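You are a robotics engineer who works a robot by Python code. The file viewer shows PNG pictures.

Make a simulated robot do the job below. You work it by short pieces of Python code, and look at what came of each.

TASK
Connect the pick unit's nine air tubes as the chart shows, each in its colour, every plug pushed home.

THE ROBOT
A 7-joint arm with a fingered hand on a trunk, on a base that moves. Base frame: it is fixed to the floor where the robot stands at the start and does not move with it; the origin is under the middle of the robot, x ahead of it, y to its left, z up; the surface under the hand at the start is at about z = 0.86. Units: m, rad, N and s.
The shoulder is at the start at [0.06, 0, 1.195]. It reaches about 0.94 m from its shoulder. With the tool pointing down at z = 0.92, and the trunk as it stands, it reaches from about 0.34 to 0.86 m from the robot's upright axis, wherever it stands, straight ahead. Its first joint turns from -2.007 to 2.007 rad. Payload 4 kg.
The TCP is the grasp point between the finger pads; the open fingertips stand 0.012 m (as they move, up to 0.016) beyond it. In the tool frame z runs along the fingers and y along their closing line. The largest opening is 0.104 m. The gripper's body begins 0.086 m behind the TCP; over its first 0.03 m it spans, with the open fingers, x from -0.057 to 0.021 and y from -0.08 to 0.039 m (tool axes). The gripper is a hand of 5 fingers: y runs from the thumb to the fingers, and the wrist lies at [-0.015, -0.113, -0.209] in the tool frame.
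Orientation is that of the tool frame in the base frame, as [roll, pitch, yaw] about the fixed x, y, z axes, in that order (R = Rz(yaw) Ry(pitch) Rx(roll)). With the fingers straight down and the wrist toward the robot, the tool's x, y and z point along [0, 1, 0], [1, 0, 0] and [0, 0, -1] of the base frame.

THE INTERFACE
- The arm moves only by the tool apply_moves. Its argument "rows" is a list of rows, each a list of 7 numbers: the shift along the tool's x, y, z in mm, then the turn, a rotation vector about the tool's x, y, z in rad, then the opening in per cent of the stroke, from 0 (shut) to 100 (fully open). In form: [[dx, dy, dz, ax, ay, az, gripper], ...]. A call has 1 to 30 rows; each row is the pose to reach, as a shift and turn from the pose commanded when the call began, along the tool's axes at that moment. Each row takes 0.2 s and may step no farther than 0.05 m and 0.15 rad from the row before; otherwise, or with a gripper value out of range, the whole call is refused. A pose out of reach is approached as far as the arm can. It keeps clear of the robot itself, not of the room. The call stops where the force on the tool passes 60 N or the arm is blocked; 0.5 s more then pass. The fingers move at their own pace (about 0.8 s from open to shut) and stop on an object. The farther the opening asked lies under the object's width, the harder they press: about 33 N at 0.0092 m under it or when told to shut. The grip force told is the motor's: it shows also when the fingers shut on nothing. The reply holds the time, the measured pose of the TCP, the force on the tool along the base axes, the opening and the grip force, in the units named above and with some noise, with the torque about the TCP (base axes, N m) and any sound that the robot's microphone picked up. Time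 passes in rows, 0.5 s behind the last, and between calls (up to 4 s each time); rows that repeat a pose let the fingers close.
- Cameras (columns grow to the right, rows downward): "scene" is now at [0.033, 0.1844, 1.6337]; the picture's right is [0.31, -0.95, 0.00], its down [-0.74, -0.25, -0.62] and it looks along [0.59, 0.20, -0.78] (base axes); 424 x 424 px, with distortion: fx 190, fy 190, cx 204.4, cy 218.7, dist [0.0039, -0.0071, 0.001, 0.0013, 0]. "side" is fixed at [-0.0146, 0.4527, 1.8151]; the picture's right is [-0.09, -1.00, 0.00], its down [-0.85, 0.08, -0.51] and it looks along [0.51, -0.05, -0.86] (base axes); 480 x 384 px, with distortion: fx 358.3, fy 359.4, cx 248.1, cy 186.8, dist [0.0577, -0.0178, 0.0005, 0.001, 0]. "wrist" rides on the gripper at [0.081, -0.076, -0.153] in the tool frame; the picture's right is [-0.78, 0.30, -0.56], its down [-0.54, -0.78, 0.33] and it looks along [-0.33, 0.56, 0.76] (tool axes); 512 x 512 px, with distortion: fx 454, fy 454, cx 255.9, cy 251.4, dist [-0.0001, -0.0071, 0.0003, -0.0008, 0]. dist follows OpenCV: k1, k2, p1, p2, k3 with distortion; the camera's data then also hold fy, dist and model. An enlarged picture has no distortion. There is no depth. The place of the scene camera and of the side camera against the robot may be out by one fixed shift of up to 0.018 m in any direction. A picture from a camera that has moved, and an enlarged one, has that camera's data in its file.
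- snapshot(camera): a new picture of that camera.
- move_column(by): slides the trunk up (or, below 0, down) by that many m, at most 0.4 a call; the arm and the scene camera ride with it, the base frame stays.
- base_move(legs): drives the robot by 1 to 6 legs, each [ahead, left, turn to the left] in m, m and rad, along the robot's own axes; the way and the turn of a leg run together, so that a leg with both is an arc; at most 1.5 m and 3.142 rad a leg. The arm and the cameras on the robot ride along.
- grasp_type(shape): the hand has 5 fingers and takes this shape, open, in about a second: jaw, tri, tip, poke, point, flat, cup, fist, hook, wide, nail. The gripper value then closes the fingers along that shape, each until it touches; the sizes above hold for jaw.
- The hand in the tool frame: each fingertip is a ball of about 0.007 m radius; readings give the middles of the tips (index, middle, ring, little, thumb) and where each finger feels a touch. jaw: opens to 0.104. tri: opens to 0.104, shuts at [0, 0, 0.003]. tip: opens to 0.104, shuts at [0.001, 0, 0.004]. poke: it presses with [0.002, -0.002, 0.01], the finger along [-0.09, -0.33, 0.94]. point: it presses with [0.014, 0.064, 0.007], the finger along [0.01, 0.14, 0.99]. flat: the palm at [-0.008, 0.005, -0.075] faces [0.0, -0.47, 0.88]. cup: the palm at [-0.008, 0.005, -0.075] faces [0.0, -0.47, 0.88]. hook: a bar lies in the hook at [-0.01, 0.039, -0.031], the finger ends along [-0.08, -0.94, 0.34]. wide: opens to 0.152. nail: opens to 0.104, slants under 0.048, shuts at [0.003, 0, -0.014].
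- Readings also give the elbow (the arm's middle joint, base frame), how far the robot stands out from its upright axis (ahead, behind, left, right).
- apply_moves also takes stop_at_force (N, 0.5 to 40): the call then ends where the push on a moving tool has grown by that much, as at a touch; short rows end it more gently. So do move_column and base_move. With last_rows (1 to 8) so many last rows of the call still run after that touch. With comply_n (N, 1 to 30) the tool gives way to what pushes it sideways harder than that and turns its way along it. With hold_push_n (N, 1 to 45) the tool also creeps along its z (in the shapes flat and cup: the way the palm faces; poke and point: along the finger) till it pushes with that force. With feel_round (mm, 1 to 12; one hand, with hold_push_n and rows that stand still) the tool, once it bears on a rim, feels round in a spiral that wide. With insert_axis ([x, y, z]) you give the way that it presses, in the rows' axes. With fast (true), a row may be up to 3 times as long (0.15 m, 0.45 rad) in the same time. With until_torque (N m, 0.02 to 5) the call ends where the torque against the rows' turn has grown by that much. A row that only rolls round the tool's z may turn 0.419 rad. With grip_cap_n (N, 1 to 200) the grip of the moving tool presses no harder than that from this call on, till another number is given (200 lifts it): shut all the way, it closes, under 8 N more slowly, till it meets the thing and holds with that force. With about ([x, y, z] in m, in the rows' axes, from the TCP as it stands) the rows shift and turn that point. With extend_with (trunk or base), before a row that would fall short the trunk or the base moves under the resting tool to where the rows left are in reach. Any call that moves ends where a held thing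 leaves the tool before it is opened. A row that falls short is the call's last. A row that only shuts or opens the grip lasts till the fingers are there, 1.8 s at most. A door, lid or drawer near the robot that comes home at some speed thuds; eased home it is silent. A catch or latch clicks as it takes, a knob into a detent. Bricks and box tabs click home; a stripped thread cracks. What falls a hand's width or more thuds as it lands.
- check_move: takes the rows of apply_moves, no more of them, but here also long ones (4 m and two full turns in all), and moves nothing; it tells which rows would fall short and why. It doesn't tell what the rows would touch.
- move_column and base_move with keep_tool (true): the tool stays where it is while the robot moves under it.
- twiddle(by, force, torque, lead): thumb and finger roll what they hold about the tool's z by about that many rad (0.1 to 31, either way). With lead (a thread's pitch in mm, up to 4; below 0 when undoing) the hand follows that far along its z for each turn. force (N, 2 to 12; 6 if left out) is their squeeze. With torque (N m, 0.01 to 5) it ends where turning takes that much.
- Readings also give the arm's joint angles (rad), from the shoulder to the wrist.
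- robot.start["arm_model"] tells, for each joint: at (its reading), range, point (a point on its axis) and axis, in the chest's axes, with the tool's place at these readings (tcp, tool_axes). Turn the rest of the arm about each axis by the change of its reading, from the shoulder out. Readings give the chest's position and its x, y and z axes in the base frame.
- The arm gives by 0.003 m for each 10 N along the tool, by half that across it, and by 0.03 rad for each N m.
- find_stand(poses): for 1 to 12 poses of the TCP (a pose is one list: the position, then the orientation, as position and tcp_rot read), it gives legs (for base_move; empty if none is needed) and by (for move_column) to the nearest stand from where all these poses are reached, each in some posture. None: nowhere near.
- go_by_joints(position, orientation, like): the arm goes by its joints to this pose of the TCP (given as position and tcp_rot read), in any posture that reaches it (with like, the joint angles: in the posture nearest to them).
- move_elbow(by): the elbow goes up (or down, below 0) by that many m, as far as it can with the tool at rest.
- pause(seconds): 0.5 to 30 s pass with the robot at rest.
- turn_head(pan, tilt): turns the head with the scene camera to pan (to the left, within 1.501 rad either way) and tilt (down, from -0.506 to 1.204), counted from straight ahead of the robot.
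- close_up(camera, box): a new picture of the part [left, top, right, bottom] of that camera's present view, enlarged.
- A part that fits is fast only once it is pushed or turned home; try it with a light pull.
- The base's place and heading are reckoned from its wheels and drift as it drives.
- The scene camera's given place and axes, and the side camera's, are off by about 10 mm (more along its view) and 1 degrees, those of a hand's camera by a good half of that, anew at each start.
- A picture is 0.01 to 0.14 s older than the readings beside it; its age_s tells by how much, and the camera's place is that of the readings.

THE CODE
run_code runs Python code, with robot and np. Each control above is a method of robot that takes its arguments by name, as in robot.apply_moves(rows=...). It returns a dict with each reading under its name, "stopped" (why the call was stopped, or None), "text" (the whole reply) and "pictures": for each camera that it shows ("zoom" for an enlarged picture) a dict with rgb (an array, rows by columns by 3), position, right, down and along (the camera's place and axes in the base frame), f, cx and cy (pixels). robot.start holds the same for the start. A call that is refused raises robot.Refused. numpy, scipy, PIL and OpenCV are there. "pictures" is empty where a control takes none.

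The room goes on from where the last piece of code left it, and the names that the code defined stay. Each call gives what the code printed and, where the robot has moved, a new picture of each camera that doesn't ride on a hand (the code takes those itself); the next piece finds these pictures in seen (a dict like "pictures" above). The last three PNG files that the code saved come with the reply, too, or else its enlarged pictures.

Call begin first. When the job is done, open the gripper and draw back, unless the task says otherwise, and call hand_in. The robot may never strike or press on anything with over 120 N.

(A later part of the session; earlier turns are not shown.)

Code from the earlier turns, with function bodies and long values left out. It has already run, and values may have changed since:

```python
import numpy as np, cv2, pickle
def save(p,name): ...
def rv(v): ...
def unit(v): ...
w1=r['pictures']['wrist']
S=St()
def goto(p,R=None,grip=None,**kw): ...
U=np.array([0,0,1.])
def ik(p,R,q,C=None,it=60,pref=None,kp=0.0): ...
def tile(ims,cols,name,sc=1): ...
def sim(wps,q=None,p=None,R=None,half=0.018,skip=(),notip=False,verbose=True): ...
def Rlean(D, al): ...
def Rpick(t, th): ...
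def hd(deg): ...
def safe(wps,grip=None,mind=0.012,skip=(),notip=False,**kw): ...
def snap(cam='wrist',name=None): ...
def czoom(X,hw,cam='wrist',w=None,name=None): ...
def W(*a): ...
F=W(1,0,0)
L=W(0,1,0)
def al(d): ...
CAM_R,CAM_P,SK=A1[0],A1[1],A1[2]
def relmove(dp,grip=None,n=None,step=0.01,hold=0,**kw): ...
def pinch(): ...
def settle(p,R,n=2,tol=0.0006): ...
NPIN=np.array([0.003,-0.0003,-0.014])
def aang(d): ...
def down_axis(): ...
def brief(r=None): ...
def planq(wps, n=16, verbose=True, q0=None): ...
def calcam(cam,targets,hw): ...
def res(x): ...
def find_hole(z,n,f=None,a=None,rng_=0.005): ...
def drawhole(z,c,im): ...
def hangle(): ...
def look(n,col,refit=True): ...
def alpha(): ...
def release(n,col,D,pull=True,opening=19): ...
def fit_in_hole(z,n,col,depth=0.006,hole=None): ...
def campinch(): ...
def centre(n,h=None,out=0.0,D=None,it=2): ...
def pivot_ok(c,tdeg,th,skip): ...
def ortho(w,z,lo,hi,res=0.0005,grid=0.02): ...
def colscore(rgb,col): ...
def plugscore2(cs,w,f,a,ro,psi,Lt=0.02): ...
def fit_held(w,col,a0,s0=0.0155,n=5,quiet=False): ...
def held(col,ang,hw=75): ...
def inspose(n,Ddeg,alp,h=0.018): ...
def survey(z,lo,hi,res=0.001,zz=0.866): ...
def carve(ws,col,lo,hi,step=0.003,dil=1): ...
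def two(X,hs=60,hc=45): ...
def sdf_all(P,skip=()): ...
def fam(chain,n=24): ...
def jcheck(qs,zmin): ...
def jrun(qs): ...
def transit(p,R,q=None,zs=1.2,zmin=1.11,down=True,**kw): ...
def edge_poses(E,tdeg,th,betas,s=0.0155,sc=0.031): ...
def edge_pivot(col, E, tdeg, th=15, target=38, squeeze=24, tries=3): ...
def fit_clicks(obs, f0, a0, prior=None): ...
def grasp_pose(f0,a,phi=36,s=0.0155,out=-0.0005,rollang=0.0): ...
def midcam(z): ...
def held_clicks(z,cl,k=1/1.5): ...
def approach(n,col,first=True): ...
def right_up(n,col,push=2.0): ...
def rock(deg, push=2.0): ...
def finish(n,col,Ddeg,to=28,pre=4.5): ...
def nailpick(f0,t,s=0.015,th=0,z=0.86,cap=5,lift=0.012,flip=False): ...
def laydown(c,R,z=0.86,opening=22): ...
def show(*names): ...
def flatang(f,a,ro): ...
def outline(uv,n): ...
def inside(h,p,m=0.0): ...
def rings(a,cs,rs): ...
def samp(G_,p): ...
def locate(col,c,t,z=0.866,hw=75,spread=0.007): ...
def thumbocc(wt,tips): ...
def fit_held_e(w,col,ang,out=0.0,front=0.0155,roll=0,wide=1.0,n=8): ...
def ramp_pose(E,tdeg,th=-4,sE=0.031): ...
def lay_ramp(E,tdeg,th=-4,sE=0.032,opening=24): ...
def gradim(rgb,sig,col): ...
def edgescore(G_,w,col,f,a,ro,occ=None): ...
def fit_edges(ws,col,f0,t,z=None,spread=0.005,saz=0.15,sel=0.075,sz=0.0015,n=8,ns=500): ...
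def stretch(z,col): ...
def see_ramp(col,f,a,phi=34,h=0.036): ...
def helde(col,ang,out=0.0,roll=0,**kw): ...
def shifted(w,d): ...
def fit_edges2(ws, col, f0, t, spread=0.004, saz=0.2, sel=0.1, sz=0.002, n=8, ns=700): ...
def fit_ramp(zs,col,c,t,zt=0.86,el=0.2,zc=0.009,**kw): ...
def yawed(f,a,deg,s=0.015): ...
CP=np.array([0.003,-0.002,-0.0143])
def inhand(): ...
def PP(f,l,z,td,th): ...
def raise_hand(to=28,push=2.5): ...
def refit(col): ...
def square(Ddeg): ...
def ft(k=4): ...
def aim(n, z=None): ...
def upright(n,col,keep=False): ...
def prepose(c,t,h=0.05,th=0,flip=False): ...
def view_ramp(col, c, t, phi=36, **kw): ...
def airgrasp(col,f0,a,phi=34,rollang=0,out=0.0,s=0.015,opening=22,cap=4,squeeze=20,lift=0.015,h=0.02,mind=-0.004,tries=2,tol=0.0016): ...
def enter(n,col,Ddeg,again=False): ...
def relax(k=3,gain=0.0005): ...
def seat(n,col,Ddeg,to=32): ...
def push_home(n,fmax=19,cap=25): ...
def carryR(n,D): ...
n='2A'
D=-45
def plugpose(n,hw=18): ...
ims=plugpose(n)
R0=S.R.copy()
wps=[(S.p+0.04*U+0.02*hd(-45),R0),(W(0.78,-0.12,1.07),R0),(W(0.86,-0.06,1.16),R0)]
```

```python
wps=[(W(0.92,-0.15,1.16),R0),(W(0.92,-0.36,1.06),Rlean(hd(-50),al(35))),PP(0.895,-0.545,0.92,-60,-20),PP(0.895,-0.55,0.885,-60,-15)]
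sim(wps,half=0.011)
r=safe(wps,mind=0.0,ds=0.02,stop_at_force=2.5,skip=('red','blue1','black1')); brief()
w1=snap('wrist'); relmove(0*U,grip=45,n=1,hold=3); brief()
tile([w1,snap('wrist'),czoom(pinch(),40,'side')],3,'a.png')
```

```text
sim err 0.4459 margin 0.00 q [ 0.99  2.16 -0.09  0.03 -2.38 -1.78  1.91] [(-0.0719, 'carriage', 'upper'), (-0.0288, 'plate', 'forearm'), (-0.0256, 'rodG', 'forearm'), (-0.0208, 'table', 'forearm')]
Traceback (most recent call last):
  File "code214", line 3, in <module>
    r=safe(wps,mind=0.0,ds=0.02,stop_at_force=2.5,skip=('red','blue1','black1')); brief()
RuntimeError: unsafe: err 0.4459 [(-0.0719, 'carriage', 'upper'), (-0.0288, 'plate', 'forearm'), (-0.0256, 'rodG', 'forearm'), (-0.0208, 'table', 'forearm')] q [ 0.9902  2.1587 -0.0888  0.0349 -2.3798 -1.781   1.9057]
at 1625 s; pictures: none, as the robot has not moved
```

```python
wps=[(W(0.90,-0.14,1.16),Rlean(hd(-48),al(35))),PP(0.90,-0.34,1.08,-60,-15),PP(0.89,-0.53,0.93,-72,-5),PP(0.89,-0.55,0.885,-72,-5)]
sim(wps,half=0.011)
r=safe(wps,mind=0.0,ds=0.02,stop_at_force=2.5,skip=('red','blue1','black1')); brief()
w1=snap('wrist'); relmove(0*U,grip=45,n=1,hold=3); brief()
tile([w1,snap('wrist'),czoom(pinch(),40,'side')],3,'a.png')
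```

```text
sim err 0.0001 margin 0.36 q [ 0.94  1.71 -0.14  0.39 -2.23 -1.08  1.47] [(0.0157, 'carriage', 'upper'), (0.017, 'table', 'tip'), (0.0321, 'plate', 'idx'), (0.0583, 'rodE', 'thumb')]
t 1650.7 p [ 0.8936 -0.5529  0.8706] F [-0.2 -0.6  1. ] w 0.0 gf 3.0 tips [4.7, -0.5, -14.8, 1.1, -10.5, -15.3] m[-6, -2, -30]
t 1652.2 p [ 0.8936 -0.5528  0.8707] F [-0. -0.  0.] w 0.047 gf 0.1 tips [1.4, 30.5, -14.0, 1.5, -30.9, -14.0]
at 1652 s; pictures: scene, side, a.png
```

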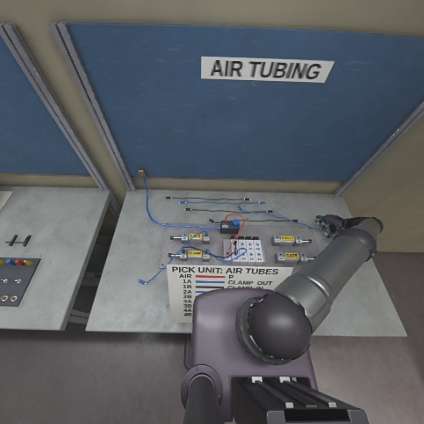

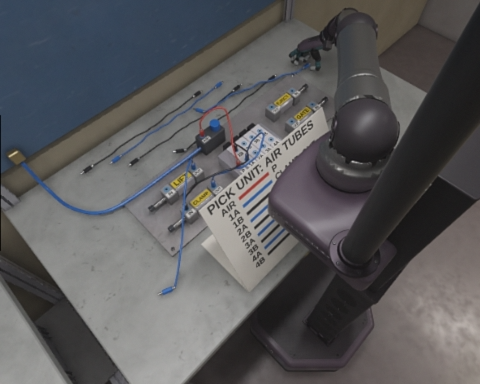

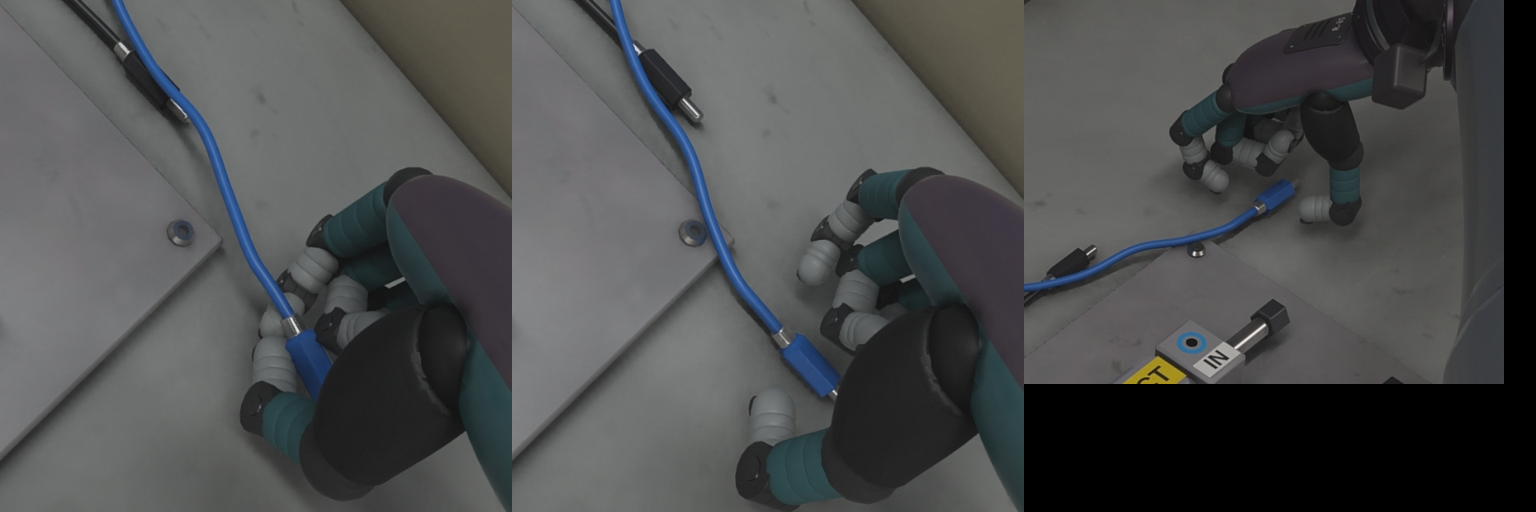

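```python
src='''
def flatpick(col,c,t,flip=False,s=0.0145):
    p,R=prepose(c,t,flip=flip); safe([(p,R)],grip=26,mind=0.002)
    f0,t,sc,im=locate(col,c,t)
    if sc<0.4: save(im,'a.png'); raise RuntimeError('poor fit')
    nailpick(f0,t,s=s,flip=flip,cap=6); return im
def airgrasp(col,f0,a,phi=41,rollang=0,out=0.0006,s=0.015,opening=22,cap=4,squeeze=20,lift=0.015,h=0.02,mind=-0.004,tries=3,tol=0.0014):
    pg,Rg,nr=grasp_pose(f0,a,phi=phi,s=s,out=out,rollang=rollang)
    safe([(pg-h*nr,Rg)],grip=opening,mind=mind,ds=0.02); settle(pg-h*nr,Rg)
    goto(pg-0.009*nr,Rg,ds=0.004,stop_at_force=2.0)
    w=snap('wrist'); cp=np.array([0.003,-0.001,-0.0145]); e=((w['tp']+w['tR']@cp)+(S.p+S.R@cp))/2-(pg+Rg@cp)
    el=e-nr*(e@nr)
    if np.linalg.norm(el)>0.0004: relmove(-el,n=1)
    r=relmove(-nr*(e@nr),step=0.001,stop_at_force=2.0); left=(pg-S.p)@nr; print('left over %.1f mm'%(left*1000))
    ims=[]
    if r['stopped'] and left>0.004: return False,[stretch(czoom(f0-s*a,90),col)]
    for k in range(tries):
        relmove(0*U,grip=0,n=1,hold=5,grip_cap_n=cap); brief()
        if S.w<0.003: return False,[stretch(czoom(f0-s*a,90),col)]
        ims=[helde(col,phi,wide=1.1,front=s)]; o,fr,nrm=inhand()
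        if abs(o-out)<tol or k==tries-1 or (o>out and S.f[2]>1.5): break
        relmove(0*U,grip=opening-4,n=1,hold=1)
        relmove(S.R@(nrm*(o-out)*0.8),step=0.001,stop_at_force=2.5)
    if abs(o)>0.003: return False,ims
    relmove(0*U,n=1,hold=4,grip_cap_n=squeeze); brief(); relmove(lift*U,step=0.005); brief()
    return S.w>0.003,ims+[helde(col,phi-3,front=s)]
'''
open('lib47.py','w').write(src); exec(src)
relmove(0.04*U,step=0.01)
c=W(0.893,-0.572,0.866); t=hd(-98)
im=flatpick('blue',c,t)
safe([PP(0.899,-0.545,0.905,-92,-5)],mind=0.003,ds=0.015,stop_at_force=3)
i0=helde('blue',-3,out=0.005,roll=30,wide=1.4)
f,a=lay_ramp(W(0.899,-0.5118,0.872),-92,th=float(np.clip(hangle()-5,-11,2)),sE=0.033)
f1,a1,fl,ims=see_ramp('blue',f,a,phi=40)
tile([im,i0]+ims,4,'a.png',sc=0.75); print(np.round(S.q,2))
```

```text
lying [ 0.898  -0.5848  0.866 ] az -90.5 score 0.59
STOPPED stopped in row 11: touch
t 1663.9 p [ 0.8965 -0.5737  0.8523] F [ 0.  -0.   2.4] w 0.0092 gf 6.2 tips [3.4, 9.9, -14.0, 2.8, -14.1, -14.6] i[4, 8, -13] t[3, -8, -14]
t 1664.9 p [ 0.8968 -0.5751  0.8628] F [ 0.  -0.1 -0.4] w 0.0058 gf 6.5 tips [4.4, 8.2, -14.9, 2.2, -13.0, -14.9] i[4, 3, -15] t[2, -9, -13]
held: angle 1.7 yaw 5.0 out 4.4 y 0.0 front 14.1 roll -17 score 0.64 tip [-22.8   0.3  -9.2]
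STOPPED stopped in row 12: touch
t 1674.0 p [ 0.9024 -0.5321  0.8558] F [0.1 0.  1. ] w 0.0054 gf 6.2 tips [4.4, 8.2, -14.9, 3.0, -12.0, -14.3] i[2, 4, -15] t[2, -9, -13]
ferrule at [ 0.8995 -0.5108  0.8677]
ramp f [ 0.9018 -0.5427  0.8656] az -88.8 el -10.7 mid z 0.8684 flat 15 score 0.78 shift [0.1 0.1]
[ 1.33  1.57  0.9   1.26 -2.31  0.31  0.48]
at 1680 s; pictures: scene, side, a.png
```

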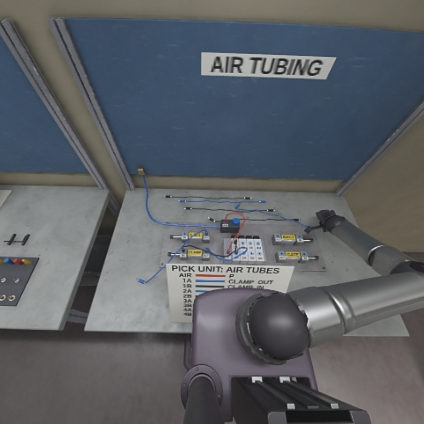

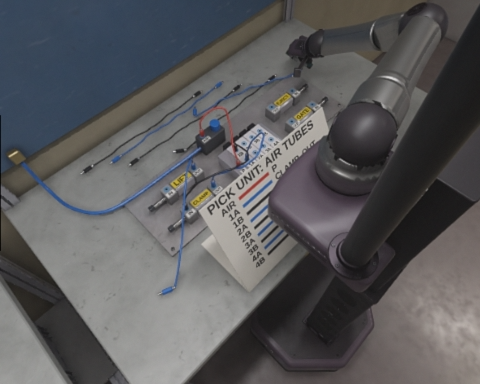

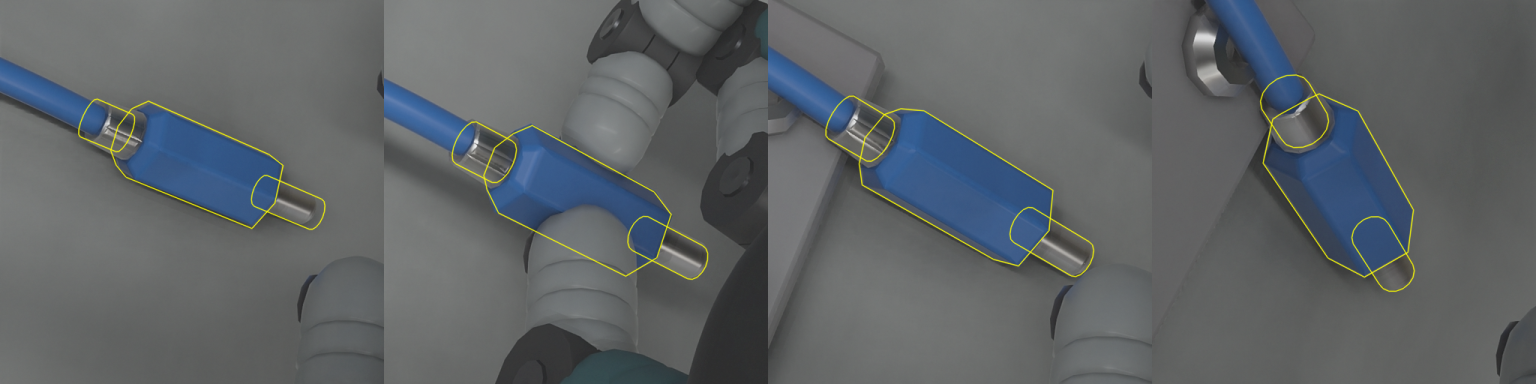

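```python
src='''
def repost(chain,n=30,h=0.05):
    q=planq(chain,n=n); p,R=chain[0]
    if q is None: raise RuntimeError('no plan')
    qn,e=ik(p,R,S.q,it=100)
    if e<0.001 and np.abs(qn-q).max()<0.5: safe([(p,R)],mind=0.0); return
    if S.p[2]<p[2]+h: safe([(W(S.p[0],S.p[1],p[2]+h),S.R)],mind=-0.002)
    transit(p,R,q,zs=p[2]+h+0.06,zmin=1.0,mind=0.0); print('posture',np.round(S.q,2))
'''
open('lib48.py','w').write(src); exec(src)
S.hf,S.ha=CP+0.015*aang(36),aang(36)
pg,Rg,nr=grasp_pose(f1,a1,phi=41,rollang=4); C=carryR('2A',-45)
repost([(pg-0.04*nr,Rg),(pg,Rg)]+C)
f1,a1,fl,ims=view_ramp('blue',f1-0.0135*a1,unit(a1*[1,1,0])) if False else (f1,a1,fl,ims)
ok,ims=airgrasp('blue',f1,a1,phi=41,rollang=4); print(ok,np.round(S.q,2)); tile(ims,2,'a.png')
```

```text
plan q [ 0.41  1.45 -0.64  1.32 -0.63 -0.64  0.34] -> [ 0.27  1.25 -0.37  1.72 -1.93 -1.39  1.11] margin 0.38 clear 0.064 s6 0.64
posture [ 0.43  1.42 -0.6   1.33 -0.62 -0.63  0.29]
left over -0.4 mm
t 1695.4 p [ 0.9022 -0.536   0.8574] F [-0.2  0.2  1.2] w 0.0082 gf 3.1 tips [2.6, 9.7, -13.0, 2.0, -12.7, -15.1] i[3, 5, -13] t[4, -8, -14]
held: angle 40.0 yaw -1.0 out -1.2 y 0.9 front 16.0 roll 0 score 0.53 tip [-19.2  -1.5   2.8]
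t 1699.2 p [ 0.9033 -0.5362  0.858 ] F [0.2 0.4 0.5] w 0.0066 gf 3.3 tips [3.0, 8.6, -12.8, 2.4, -13.3, -15.3] i[3, 4, -13] t[2, -8, -13]
held: angle 40.0 yaw -1.2 out -0.3 y 0.7 front 15.1 roll -2 score 0.56 tip [-18.   -1.9   2.9]
t 1700.3 p [ 0.9035 -0.5362  0.8584] F [ 0.  -0.2  0.5] w 0.0059 gf 9.5 tips [5.0, 9.1, -13.0, 2.9, -13.9, -14.8] i[2, 4, -10] t[2, -8, -12]
t 1701.3 p [ 0.9018 -0.5363  0.8729] F [ 0.4 -0.1 -0.3] w 0.0059 gf 8.9 tips [5.0, 9.1, -13.0, 2.9, -13.9, -14.8] i[2, 4, -10] t[2, -8, -12]
held: angle 40.3 yaw 0.2 out 0.2 y 0.4 front 14.9 roll -4 score 0.61 tip [-17.4  -1.5   3.2]
True [ 0.42  1.5  -0.61  1.28 -0.56 -0.64  0.28]
at 1701 s; pictures: scene, side, a.png
```

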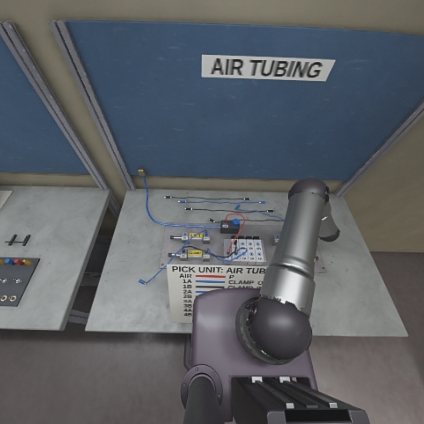

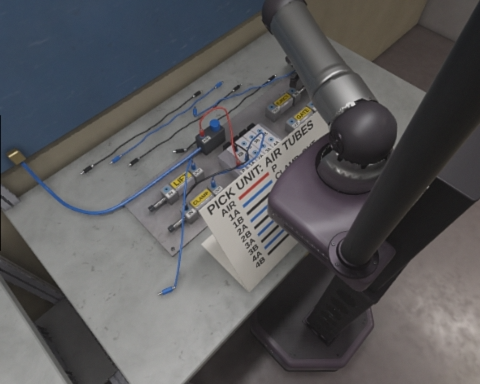

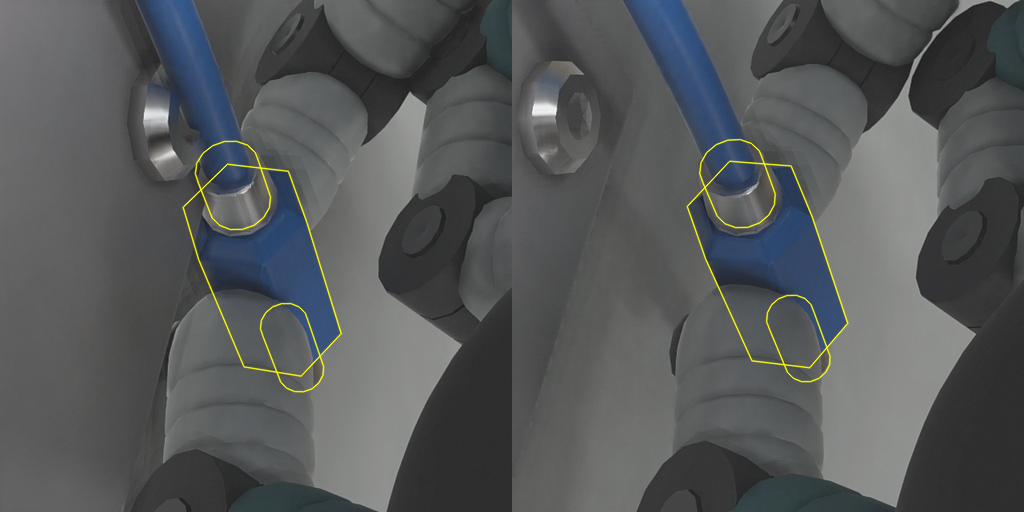

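```python
src='''
def enter(n,col,Ddeg,again=False,fit=True):
    ims=[]
    if not again:
        square(Ddeg)
        if fit: i0=refit(col)
        d,ims=approach(n,col); ims=ims[:1]
    else: d,im=look(n,col,False)
    def good(d): return (d[2]>0.0007 and np.linalg.norm(d[:2])<0.002) or (d[2]>-0.0005 and np.linalg.norm(d[:2])<0.0007)
    for k in range(3):
        if good(d): break
        relmove(0.001*U,n=1); relmove(d*[1,1,0]+0.0002*hd(Ddeg),n=1); relmove(-0.007*U,step=0.0007,stop_at_force=2.0); d,im=look(n,col,False)
    ok=good(d); d,im=look(n,col,False)
    print('entered' if ok else 'NOT ENTERED'); return ok,ims+[im]
def upright(n,col,keep=False,push=1.8,cap=8):
    if not keep: o,S.fr,_=inhand(); S.piv=S.hf-S.fr*S.ha
    relmove(0*U,n=1,hold=1,grip_cap_n=cap)
    for k in range(4):
        d=aim(n); m=np.linalg.norm(d)
        if m<0.0012: break
        relmove(d*min(0.9,0.004/m),step=0.001,hold=1,hold_push_n=push,insert_axis=down_axis())
        if S.w<0.003: return False,[]
        z=czoom(S.p+S.R@S.piv,75); z['tips']=S.tips.copy(); aim(n,z); hole,sc=find_hole(z,n,S.hf,S.ha,rng_=0.003)
        if sc>0.3: S.hoff=hole-SK[n]
        else: S.hoff=S.hoff*0.5
    relmove(-0.006*U,step=0.0007,stop_at_force=2.5); brief(); aim(n); d,im=look(n,col,False)
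    return d[2]>0.0035,[im]
'''
open('lib49.py','w').write(src); exec(src)
n='2A'; D=-45; S.hf0,S.ha0=S.hf.copy(),S.ha.copy(); C=carryR(n,D)
r=safe(C[:3],mind=0.0,ds=0.025,stop_at_force=2.5,skip=('black1','blue1','red')); i0=refit('blue')
p1,R1=inspose(n,D,46,0.016); wps=[(p1+0.03*hd(-80)+0.012*U,R1),(p1,R1)]
safe(wps,mind=-0.002,skip=('red','blue1','black1'),ds=0.012,stop_at_force=2.5); brief()
ok,ims=enter(n,'blue',D); tile([i0]+ims,3,'a.png')
```

```text
held: angle 33.9 yaw -3.5 out 0.2 y 0.4 front 15.0 roll -6 score 0.51 tip [-19.3  -3.3   0.8]
t 1728.8 p [ 0.7255 -0.1103  0.9421] F [-0.2  0.7 -0.5] w 0.005 gf 9.4 tips [4.3, 8.8, -13.5, 2.9, -13.9, -13.9] i[3, 4, -13] t[2, -9, -14]
held: angle 36.6 yaw -0.5 out 0.3 y -0.0 front 15.7 roll -4 score 0.51 tip [-19.1  -2.3   2.5]
  hole off [-0.1  0.4] score 0.60 tip->hole [  2.2   1.6 -12.9] tilt [ 7.1 -3.5]
  hole off [1.  0.8] score 0.48 tip->hole [-0.5  0.3 -7.1] tilt [ 7.5 -3.4]
  hole off [0.8 0.6] score 0.46 tip->hole [-0.5 -0.1 -2.9] tilt [ 7.4 -3.5]
STOPPED stopped in row 9: touch
t 1733.4 p [ 0.7248 -0.1083  0.9257] F [-1.4 -0.9 -0.5] w 0.0054 gf 11.1 tips [5.3, 8.0, -13.8, 2.9, -12.7, -14.5] i[4, 4, -13] t[3, -8, -14]
  hole off [ 0.8 -0.6] score 0.49 tip->hole [ 0.3 -0.7  2.4] tilt [ 7.4 -3.5]
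  hole off [ 0.8 -0.6] score 0.49 tip->hole [ 0.3 -0.7  2.4] tilt [ 7.4 -3.5]
entered
at 1733 s; pictures: scene, side, a.png
```

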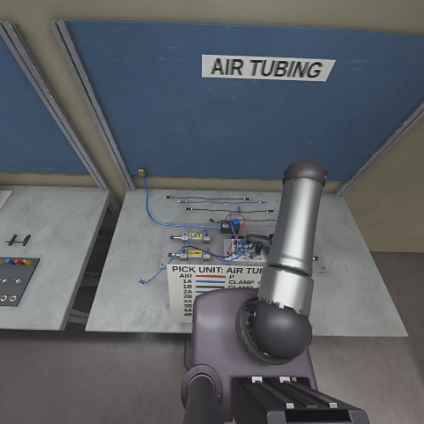

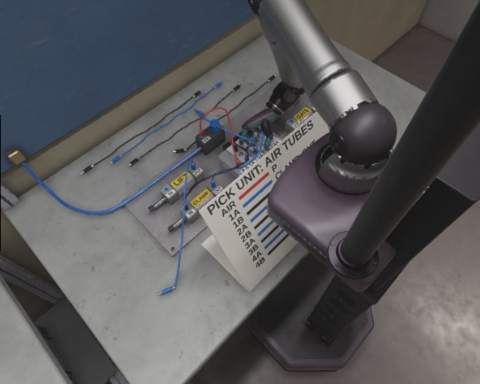

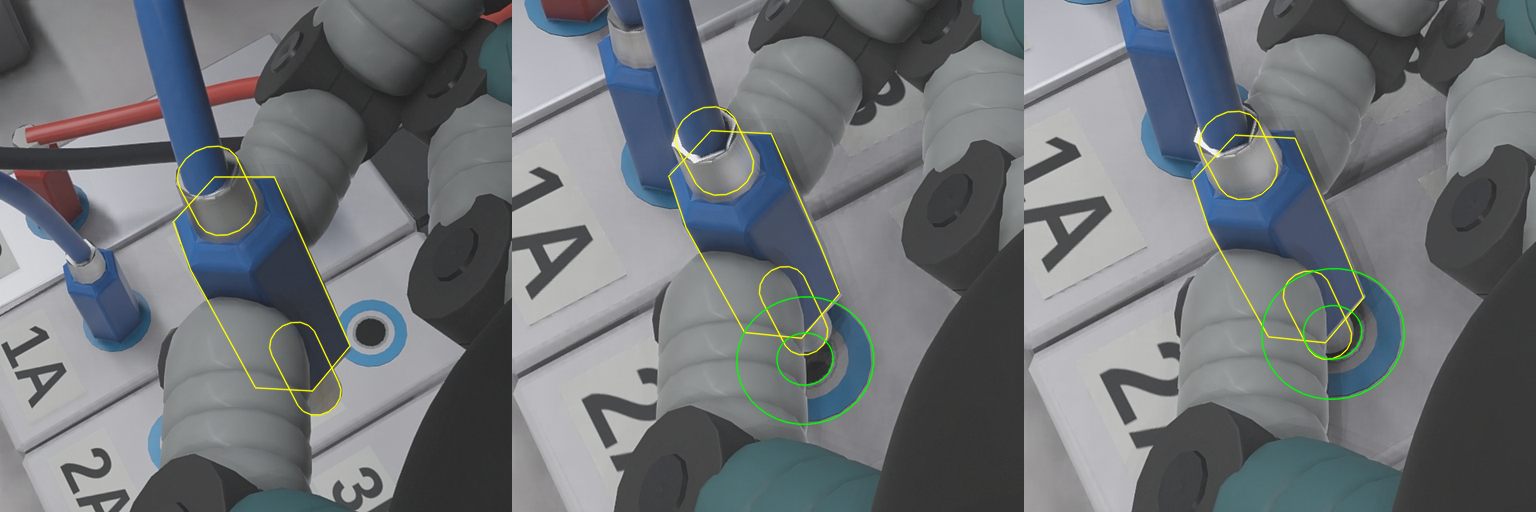

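```python
F0,T0=ft(3); print(F0,T0)
tile([czoom(SK[n]+W(0.02,0.015,0.025),20,'side'),czoom(SK[n]+W(0.02,0.015,0.025),15,'scene'),czoom(SK['1B']+0.03*U,70)],3,'a.png')
```

```text
[-0.2657  0.3539  0.45  ] [-0.0166  0.0013 -0.01  ]
at 1735 s; pictures: scene, side, a.png
```

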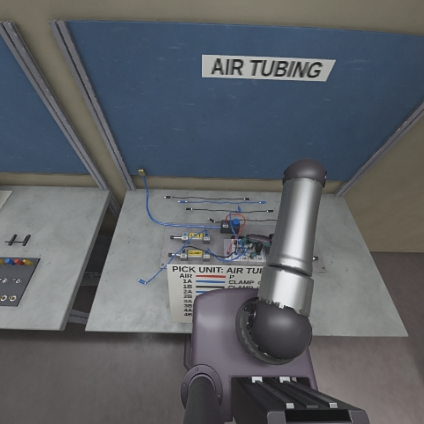

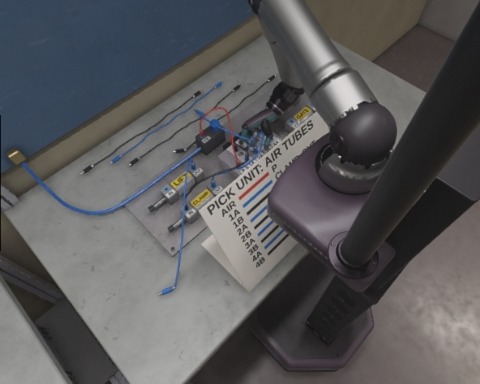

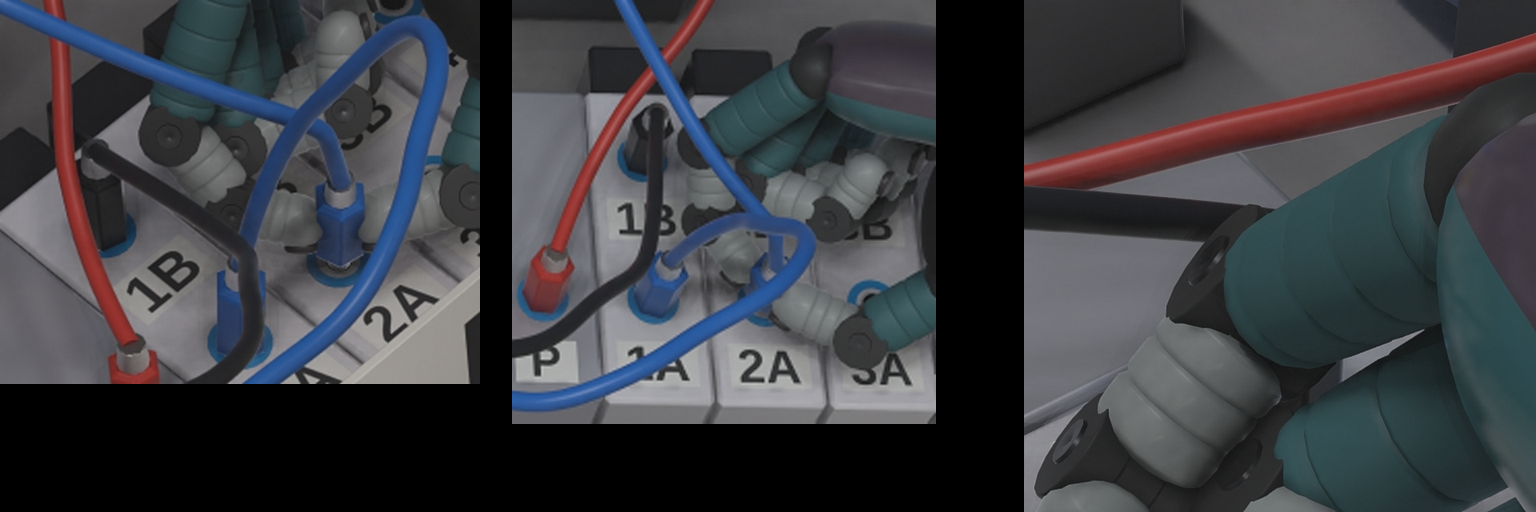

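```python
ok,ims=upright(n,'blue'); print(ok); ims+=plugpose(n); tile(ims,3,'a.png')
```

```text
STOPPED stopped in row 7: touch
t 1739.4 p [ 0.7284 -0.1106  0.9249] F [-0.9  1.3  1.8] w 0.0054 gf 8.0 tips [4.1, 8.6, -13.2, 3.5, -14.1, -15.0] i[3, 3, -12] t[2, -10, -12]
  hole off [-0.7  1.4] score 0.18 tip->hole [-1.3  2.3  5.2] tilt [ 3.6 -8. ]
True
at 1739 s; pictures: scene, side, a.png
```

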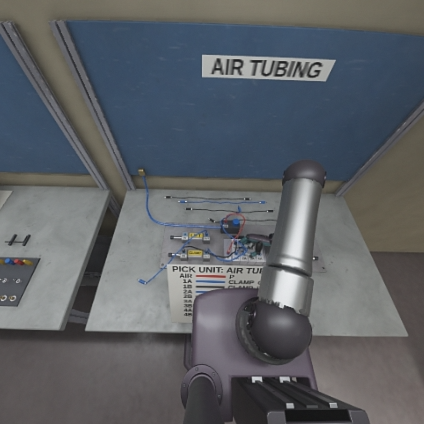

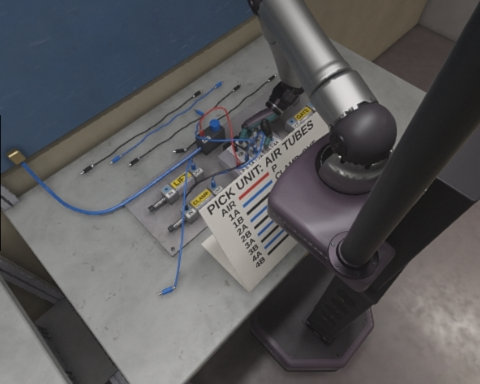

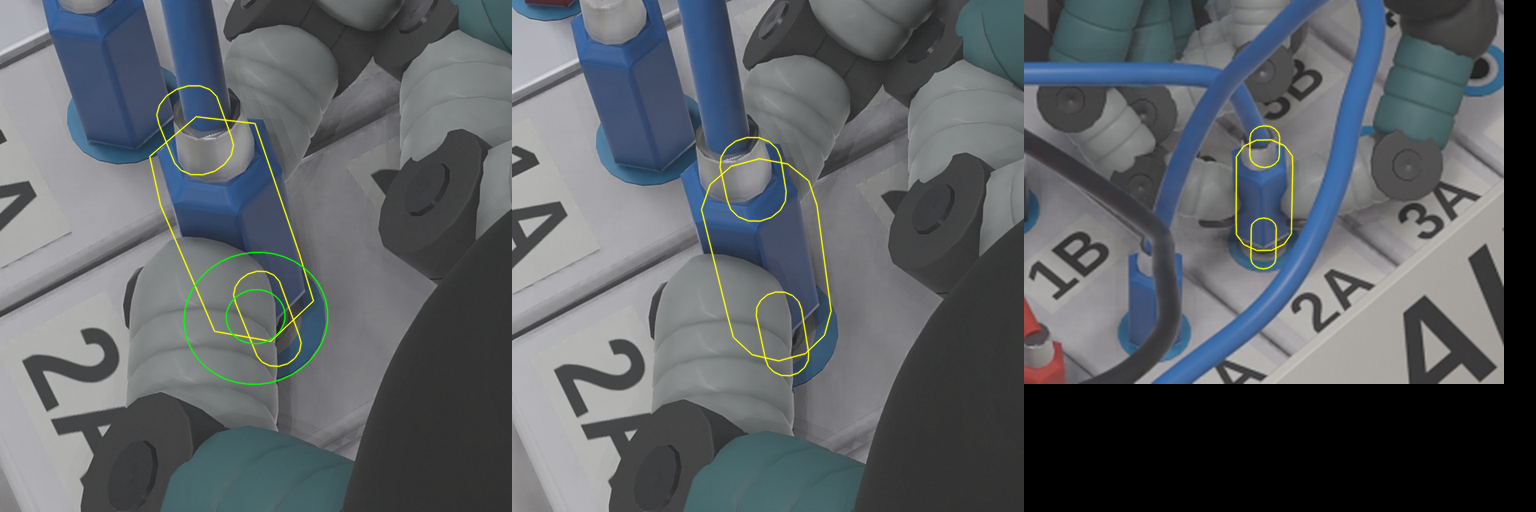

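```python
ok=finish(n,'blue',D); print(ok); tile([S.i_open,stretch(czoom(SK[n]+0.015*U,60),'blue')],2,'a.png')
```

```text
t 1741.1 p [ 0.7279 -0.1116  0.9231] F [-2.2  1.3  4.6] w 0.0055 gf 8.2 tips [4.3, 8.2, -13.7, 2.8, -15.2, -15.4] i[2, 3, -13] t[2, -8, -11]
height 21.6
centre: last corr [ 0.2 -0.5 -0.7]
t 1748.6 p [ 0.7312 -0.1153  0.9208] F [0.3 0.1 0. ] w 0.0079 gf 6.1 tips [4.2, 10.2, -12.9, 2.9, -12.0, -14.2] i[1, 5, -11] t[3, -6, -15]
>> heard: snap
push [(21.6, 4.2), (21.5, 4.3), (18.6, 6.9), (19.7, 8.6), (18.5, 11.1), (16.6, 11.7), (14.7, 9.9), (13.6, 13.0)] snap
t 1756.7 p [ 0.7306 -0.1154  0.9131] F [-1.3 -1.  13. ] w 0.0073 gf 24.8 tips [3.9, 10.1, -14.2, 3.4, -12.9, -14.8] i[1, 3, -9] t[2, -8, -10]
True
at 1757 s; pictures: scene, side, a.png
```

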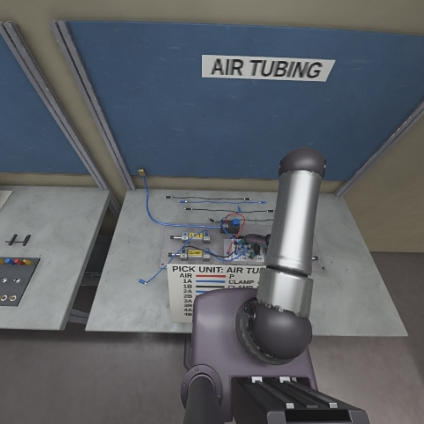

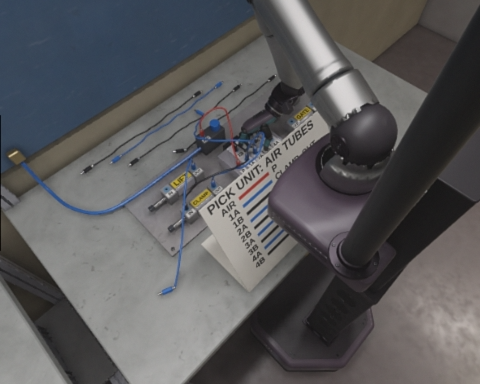

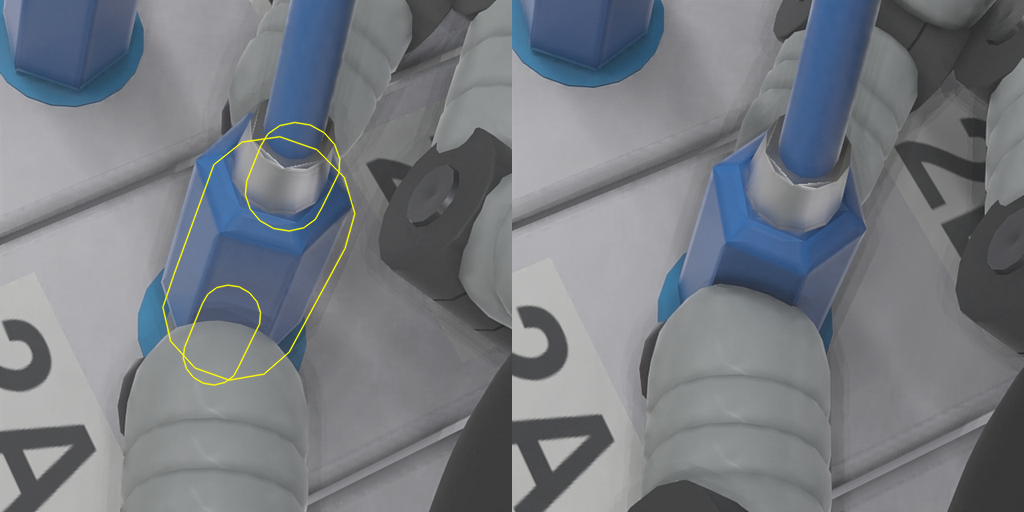

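```python
release(n,'blue',hd(-55)); z=czoom(SK[n]+0.015*U,70)
safe([(S.p+0.03*U+0.07*hd(-80),S.R)],mind=-0.002,skip=('red','blue1','black1'))
ims=[stretch(z,'blue')]+two(W(0.85,-0.1,0.95),70,45)
c=W(0.948,-0.433,0.866); t=hd(-90)
ch=[PP(0.86,-0.33,1.08,-70,-10),prepose(c,t)]
sim(ch+[PP(0.975,-0.435,0.868,-90,0),PP(0.9,-0.53,0.875,-92,-8)])
safe(ch,grip=26,mind=0.002); f0,t,sc,im=locate('black',c,t); print(np.round(S.q,2))
tile(ims+[im,snap('wrist')],3,'a.png')
```

```text
pull -2.8 N, rose 2.2 mm
sim err 0.0000 margin 0.65 q [ 0.71  1.62 -0.59  0.77 -1.54 -0.95  1.49] [(-0.0045, 'plate', 'tip'), (-0.0, 'table', 'tip'), (0.0306, 'carriage', 'upper'), (0.0377, 'rodE', 'thumb')]
lying [ 0.9487 -0.4471  0.866 ] az -89.6 score 0.93
[ 0.46  1.42 -0.53  1.13 -1.4  -0.75  1.27]
at 1773 s; pictures: scene, side, a.png
```

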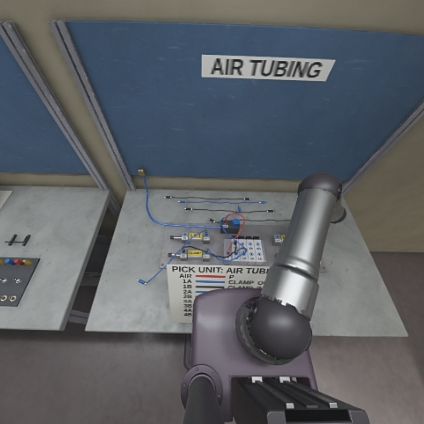

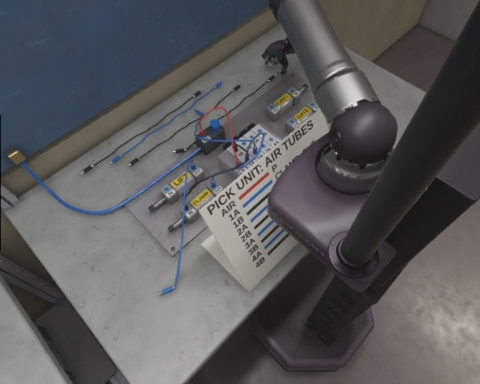

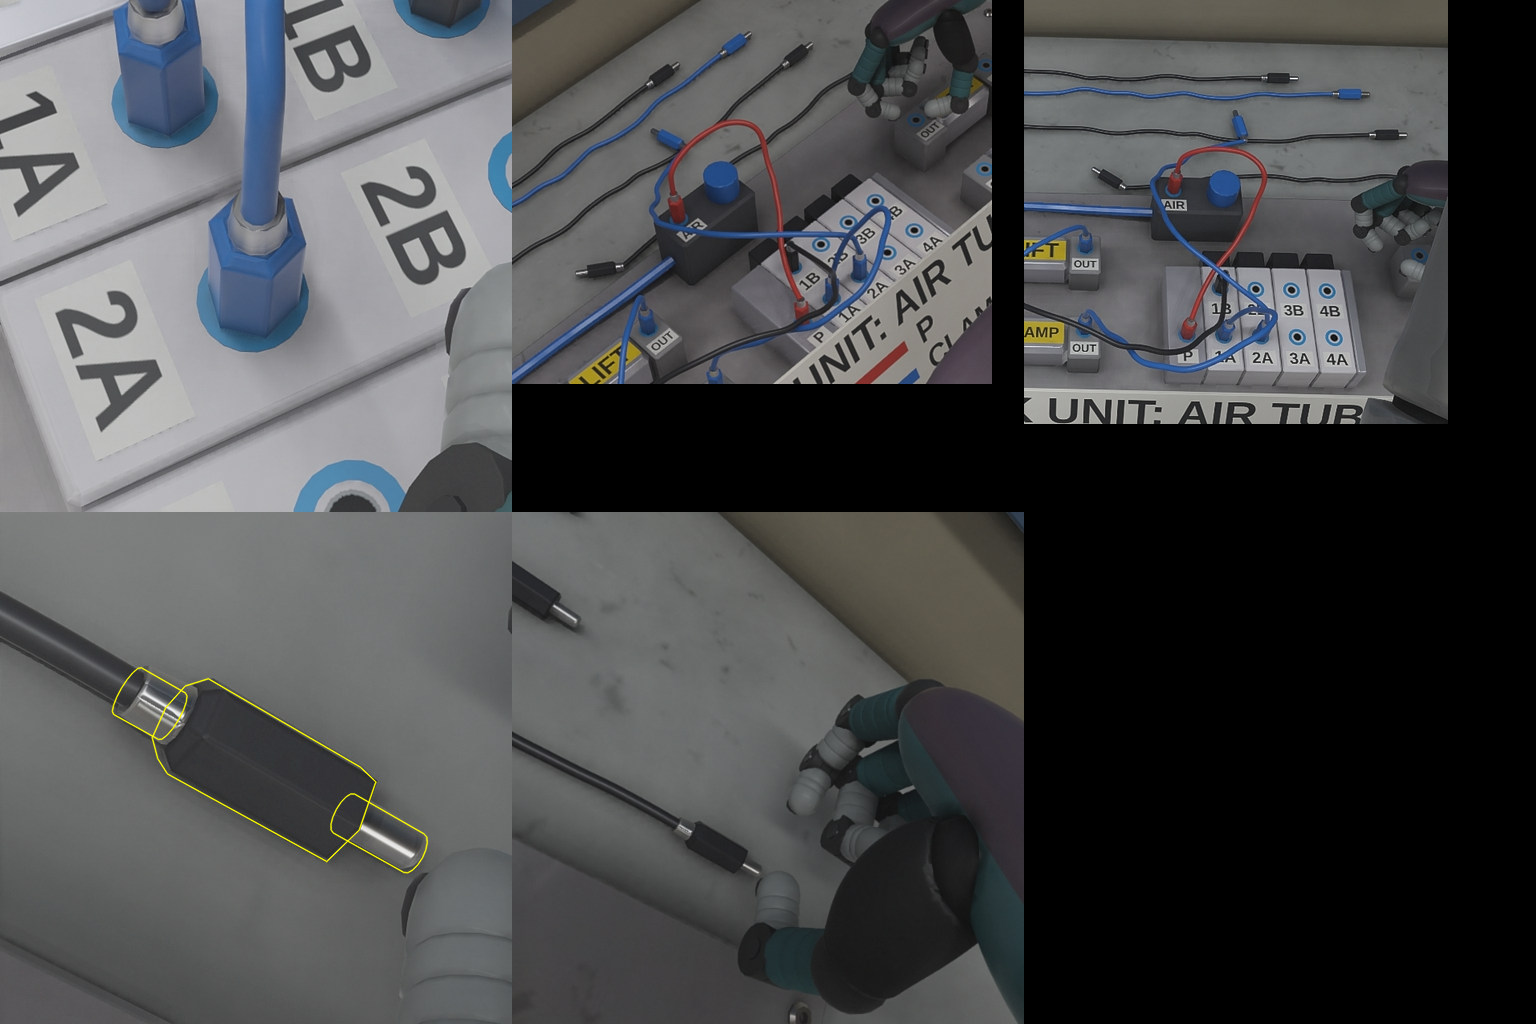

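```python
c=f0-0.014*t; R=rv(t*al(-6))@Rpick(t,0); print('thumb side up:',(R@[0,-1,0])[2]>0)
pn=W(c[0],c[1],0.873)-R@NPIN
goto(pn+0.02*U,R,grip=18); goto(pn+0.006*U,R); settle(pn+0.006*U,R)
relmove(-0.012*U,step=0.001,stop_at_force=2); print('pinch z',pinch()[2])
relmove(0*U,grip=0,n=1,hold=5,grip_cap_n=3,hold_push_n=1.5,insert_axis=down_axis()); brief()
relmove(0.028*F-0.01*L,step=0.004,hold_push_n=1.5,insert_axis=down_axis()); brief()
relmove(0.002*U,grip=26,n=1,hold=1); relmove(0.03*U,step=0.01)
c=c+0.028*F-0.01*L; c[2]=0.866
p,R=prepose(c,t); safe([(p,R)],mind=0.002); f0,t,sc,im=locate('black',c,hd(-85)); tile([im,snap('wrist')],2,'a.png')
```

```text
thumb side up: True
STOPPED stopped in row 12: touch
pinch z 0.8709163568286592
t 1781.7 p [ 0.9452 -0.4371  0.8564] F [0.  0.2 1.8] w 0.0085 gf 3.3 tips [2.4, 9.6, -14.2, 3.0, -13.9, -15.4] i[4, 5, -11] t[2, -8, -11]
t 1783.8 p [ 0.9723 -0.4454  0.8564] F [0.4 0.  0.8] w 0.0079 gf 2.6 tips [4.4, 10.0, -13.7, 1.9, -13.9, -14.9] i[4, 4, -10] t[2, -8, -12]
lying [ 0.9737 -0.4575  0.866 ] az -86.0 score 0.91
at 1787 s; pictures: scene, side, a.png
```

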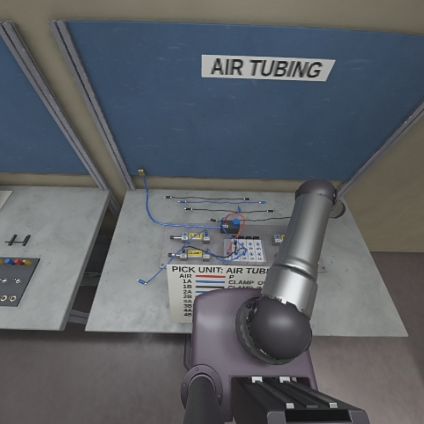

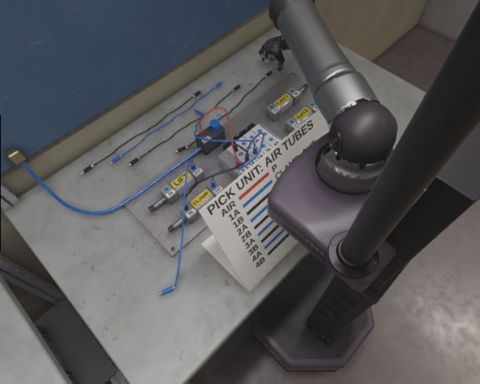

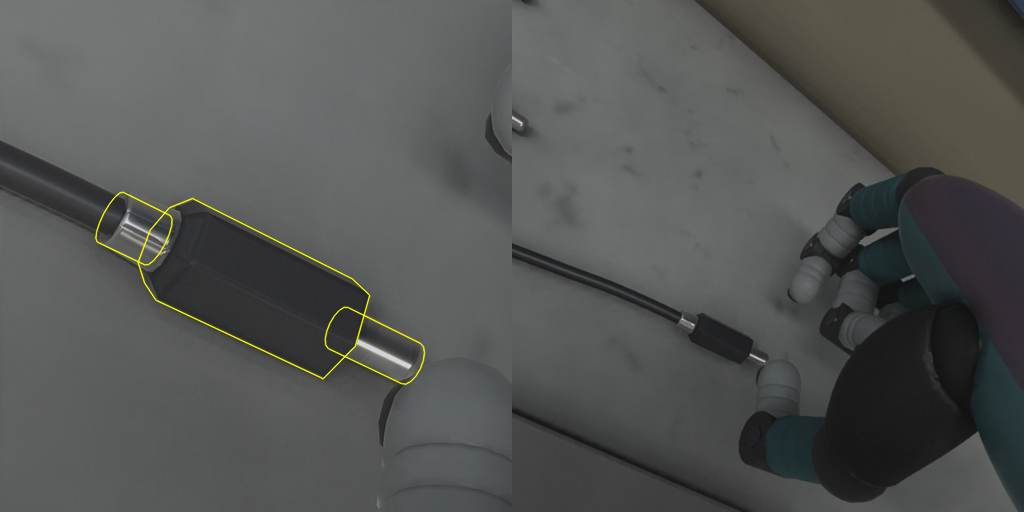

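```python
def to_ramp_BR(col,mid=None):
    safe(([] if mid is None else mid)+[PP(0.899,-0.545,0.905,-92,-5)],mind=0.003,ds=0.02,stop_at_force=2.5)
    i0=helde(col,-3,out=0.005,roll=30,wide=1.4)
    f,a=lay_ramp(W(0.899,-0.5118,0.872),-92,th=float(np.clip(hangle()-5,-11,2)),sE=0.033)
    f1,a1,fl,ims=see_ramp(col,f,a,phi=40); return f1,a1,fl,[i0]+ims
nailpick(f0,t,s=0.0145,cap=6)
f1,a1,fl,ims=to_ramp_BR('black',[PP(0.96,-0.48,0.91,-88,0)])
tile(ims,3,'a.png'); print(np.round(S.q,2))
```

```text
STOPPED stopped in row 10: touch
t 1795.2 p [ 0.9741 -0.4475  0.8528] F [ 0.1 -0.2  2.4] w 0.0094 gf 5.7 tips [4.5, 9.4, -13.9, 2.5, -12.9, -15.2] i[4, 8, -11] t[4, -8, -13]
t 1796.2 p [ 0.9758 -0.4469  0.861 ] F [ 0.3  0.4 -0.6] w 0.0088 gf 6.1 tips [4.5, 9.4, -13.9, 2.5, -12.9, -15.2] i[3, 5, -14] t[4, -6, -14]
held: angle -1.1 yaw 3.3 out 4.3 y 0.2 front 13.1 roll -9 score 0.77 tip [-22.2  -0.3 -10.5]
STOPPED stopped in row 12: touch
t 1810.5 p [ 0.9013 -0.5349  0.8584] F [0.3 0.5 0.4] w 0.0072 gf 6.2 tips [2.5, 9.8, -14.8, 1.8, -12.8, -14.5] i[2, 5, -10] t[1, -8, -11]
ferrule at [ 0.8991 -0.5132  0.8703]
ramp f [ 0.8972 -0.5452  0.8648] az -95.8 el -10.9 mid z 0.8677 flat -19 score 0.87 shift [0.4 0.2]
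[ 0.46  1.44 -0.59  1.25 -0.83 -0.56  0.45]
at 1816 s; pictures: scene, side, a.png
```

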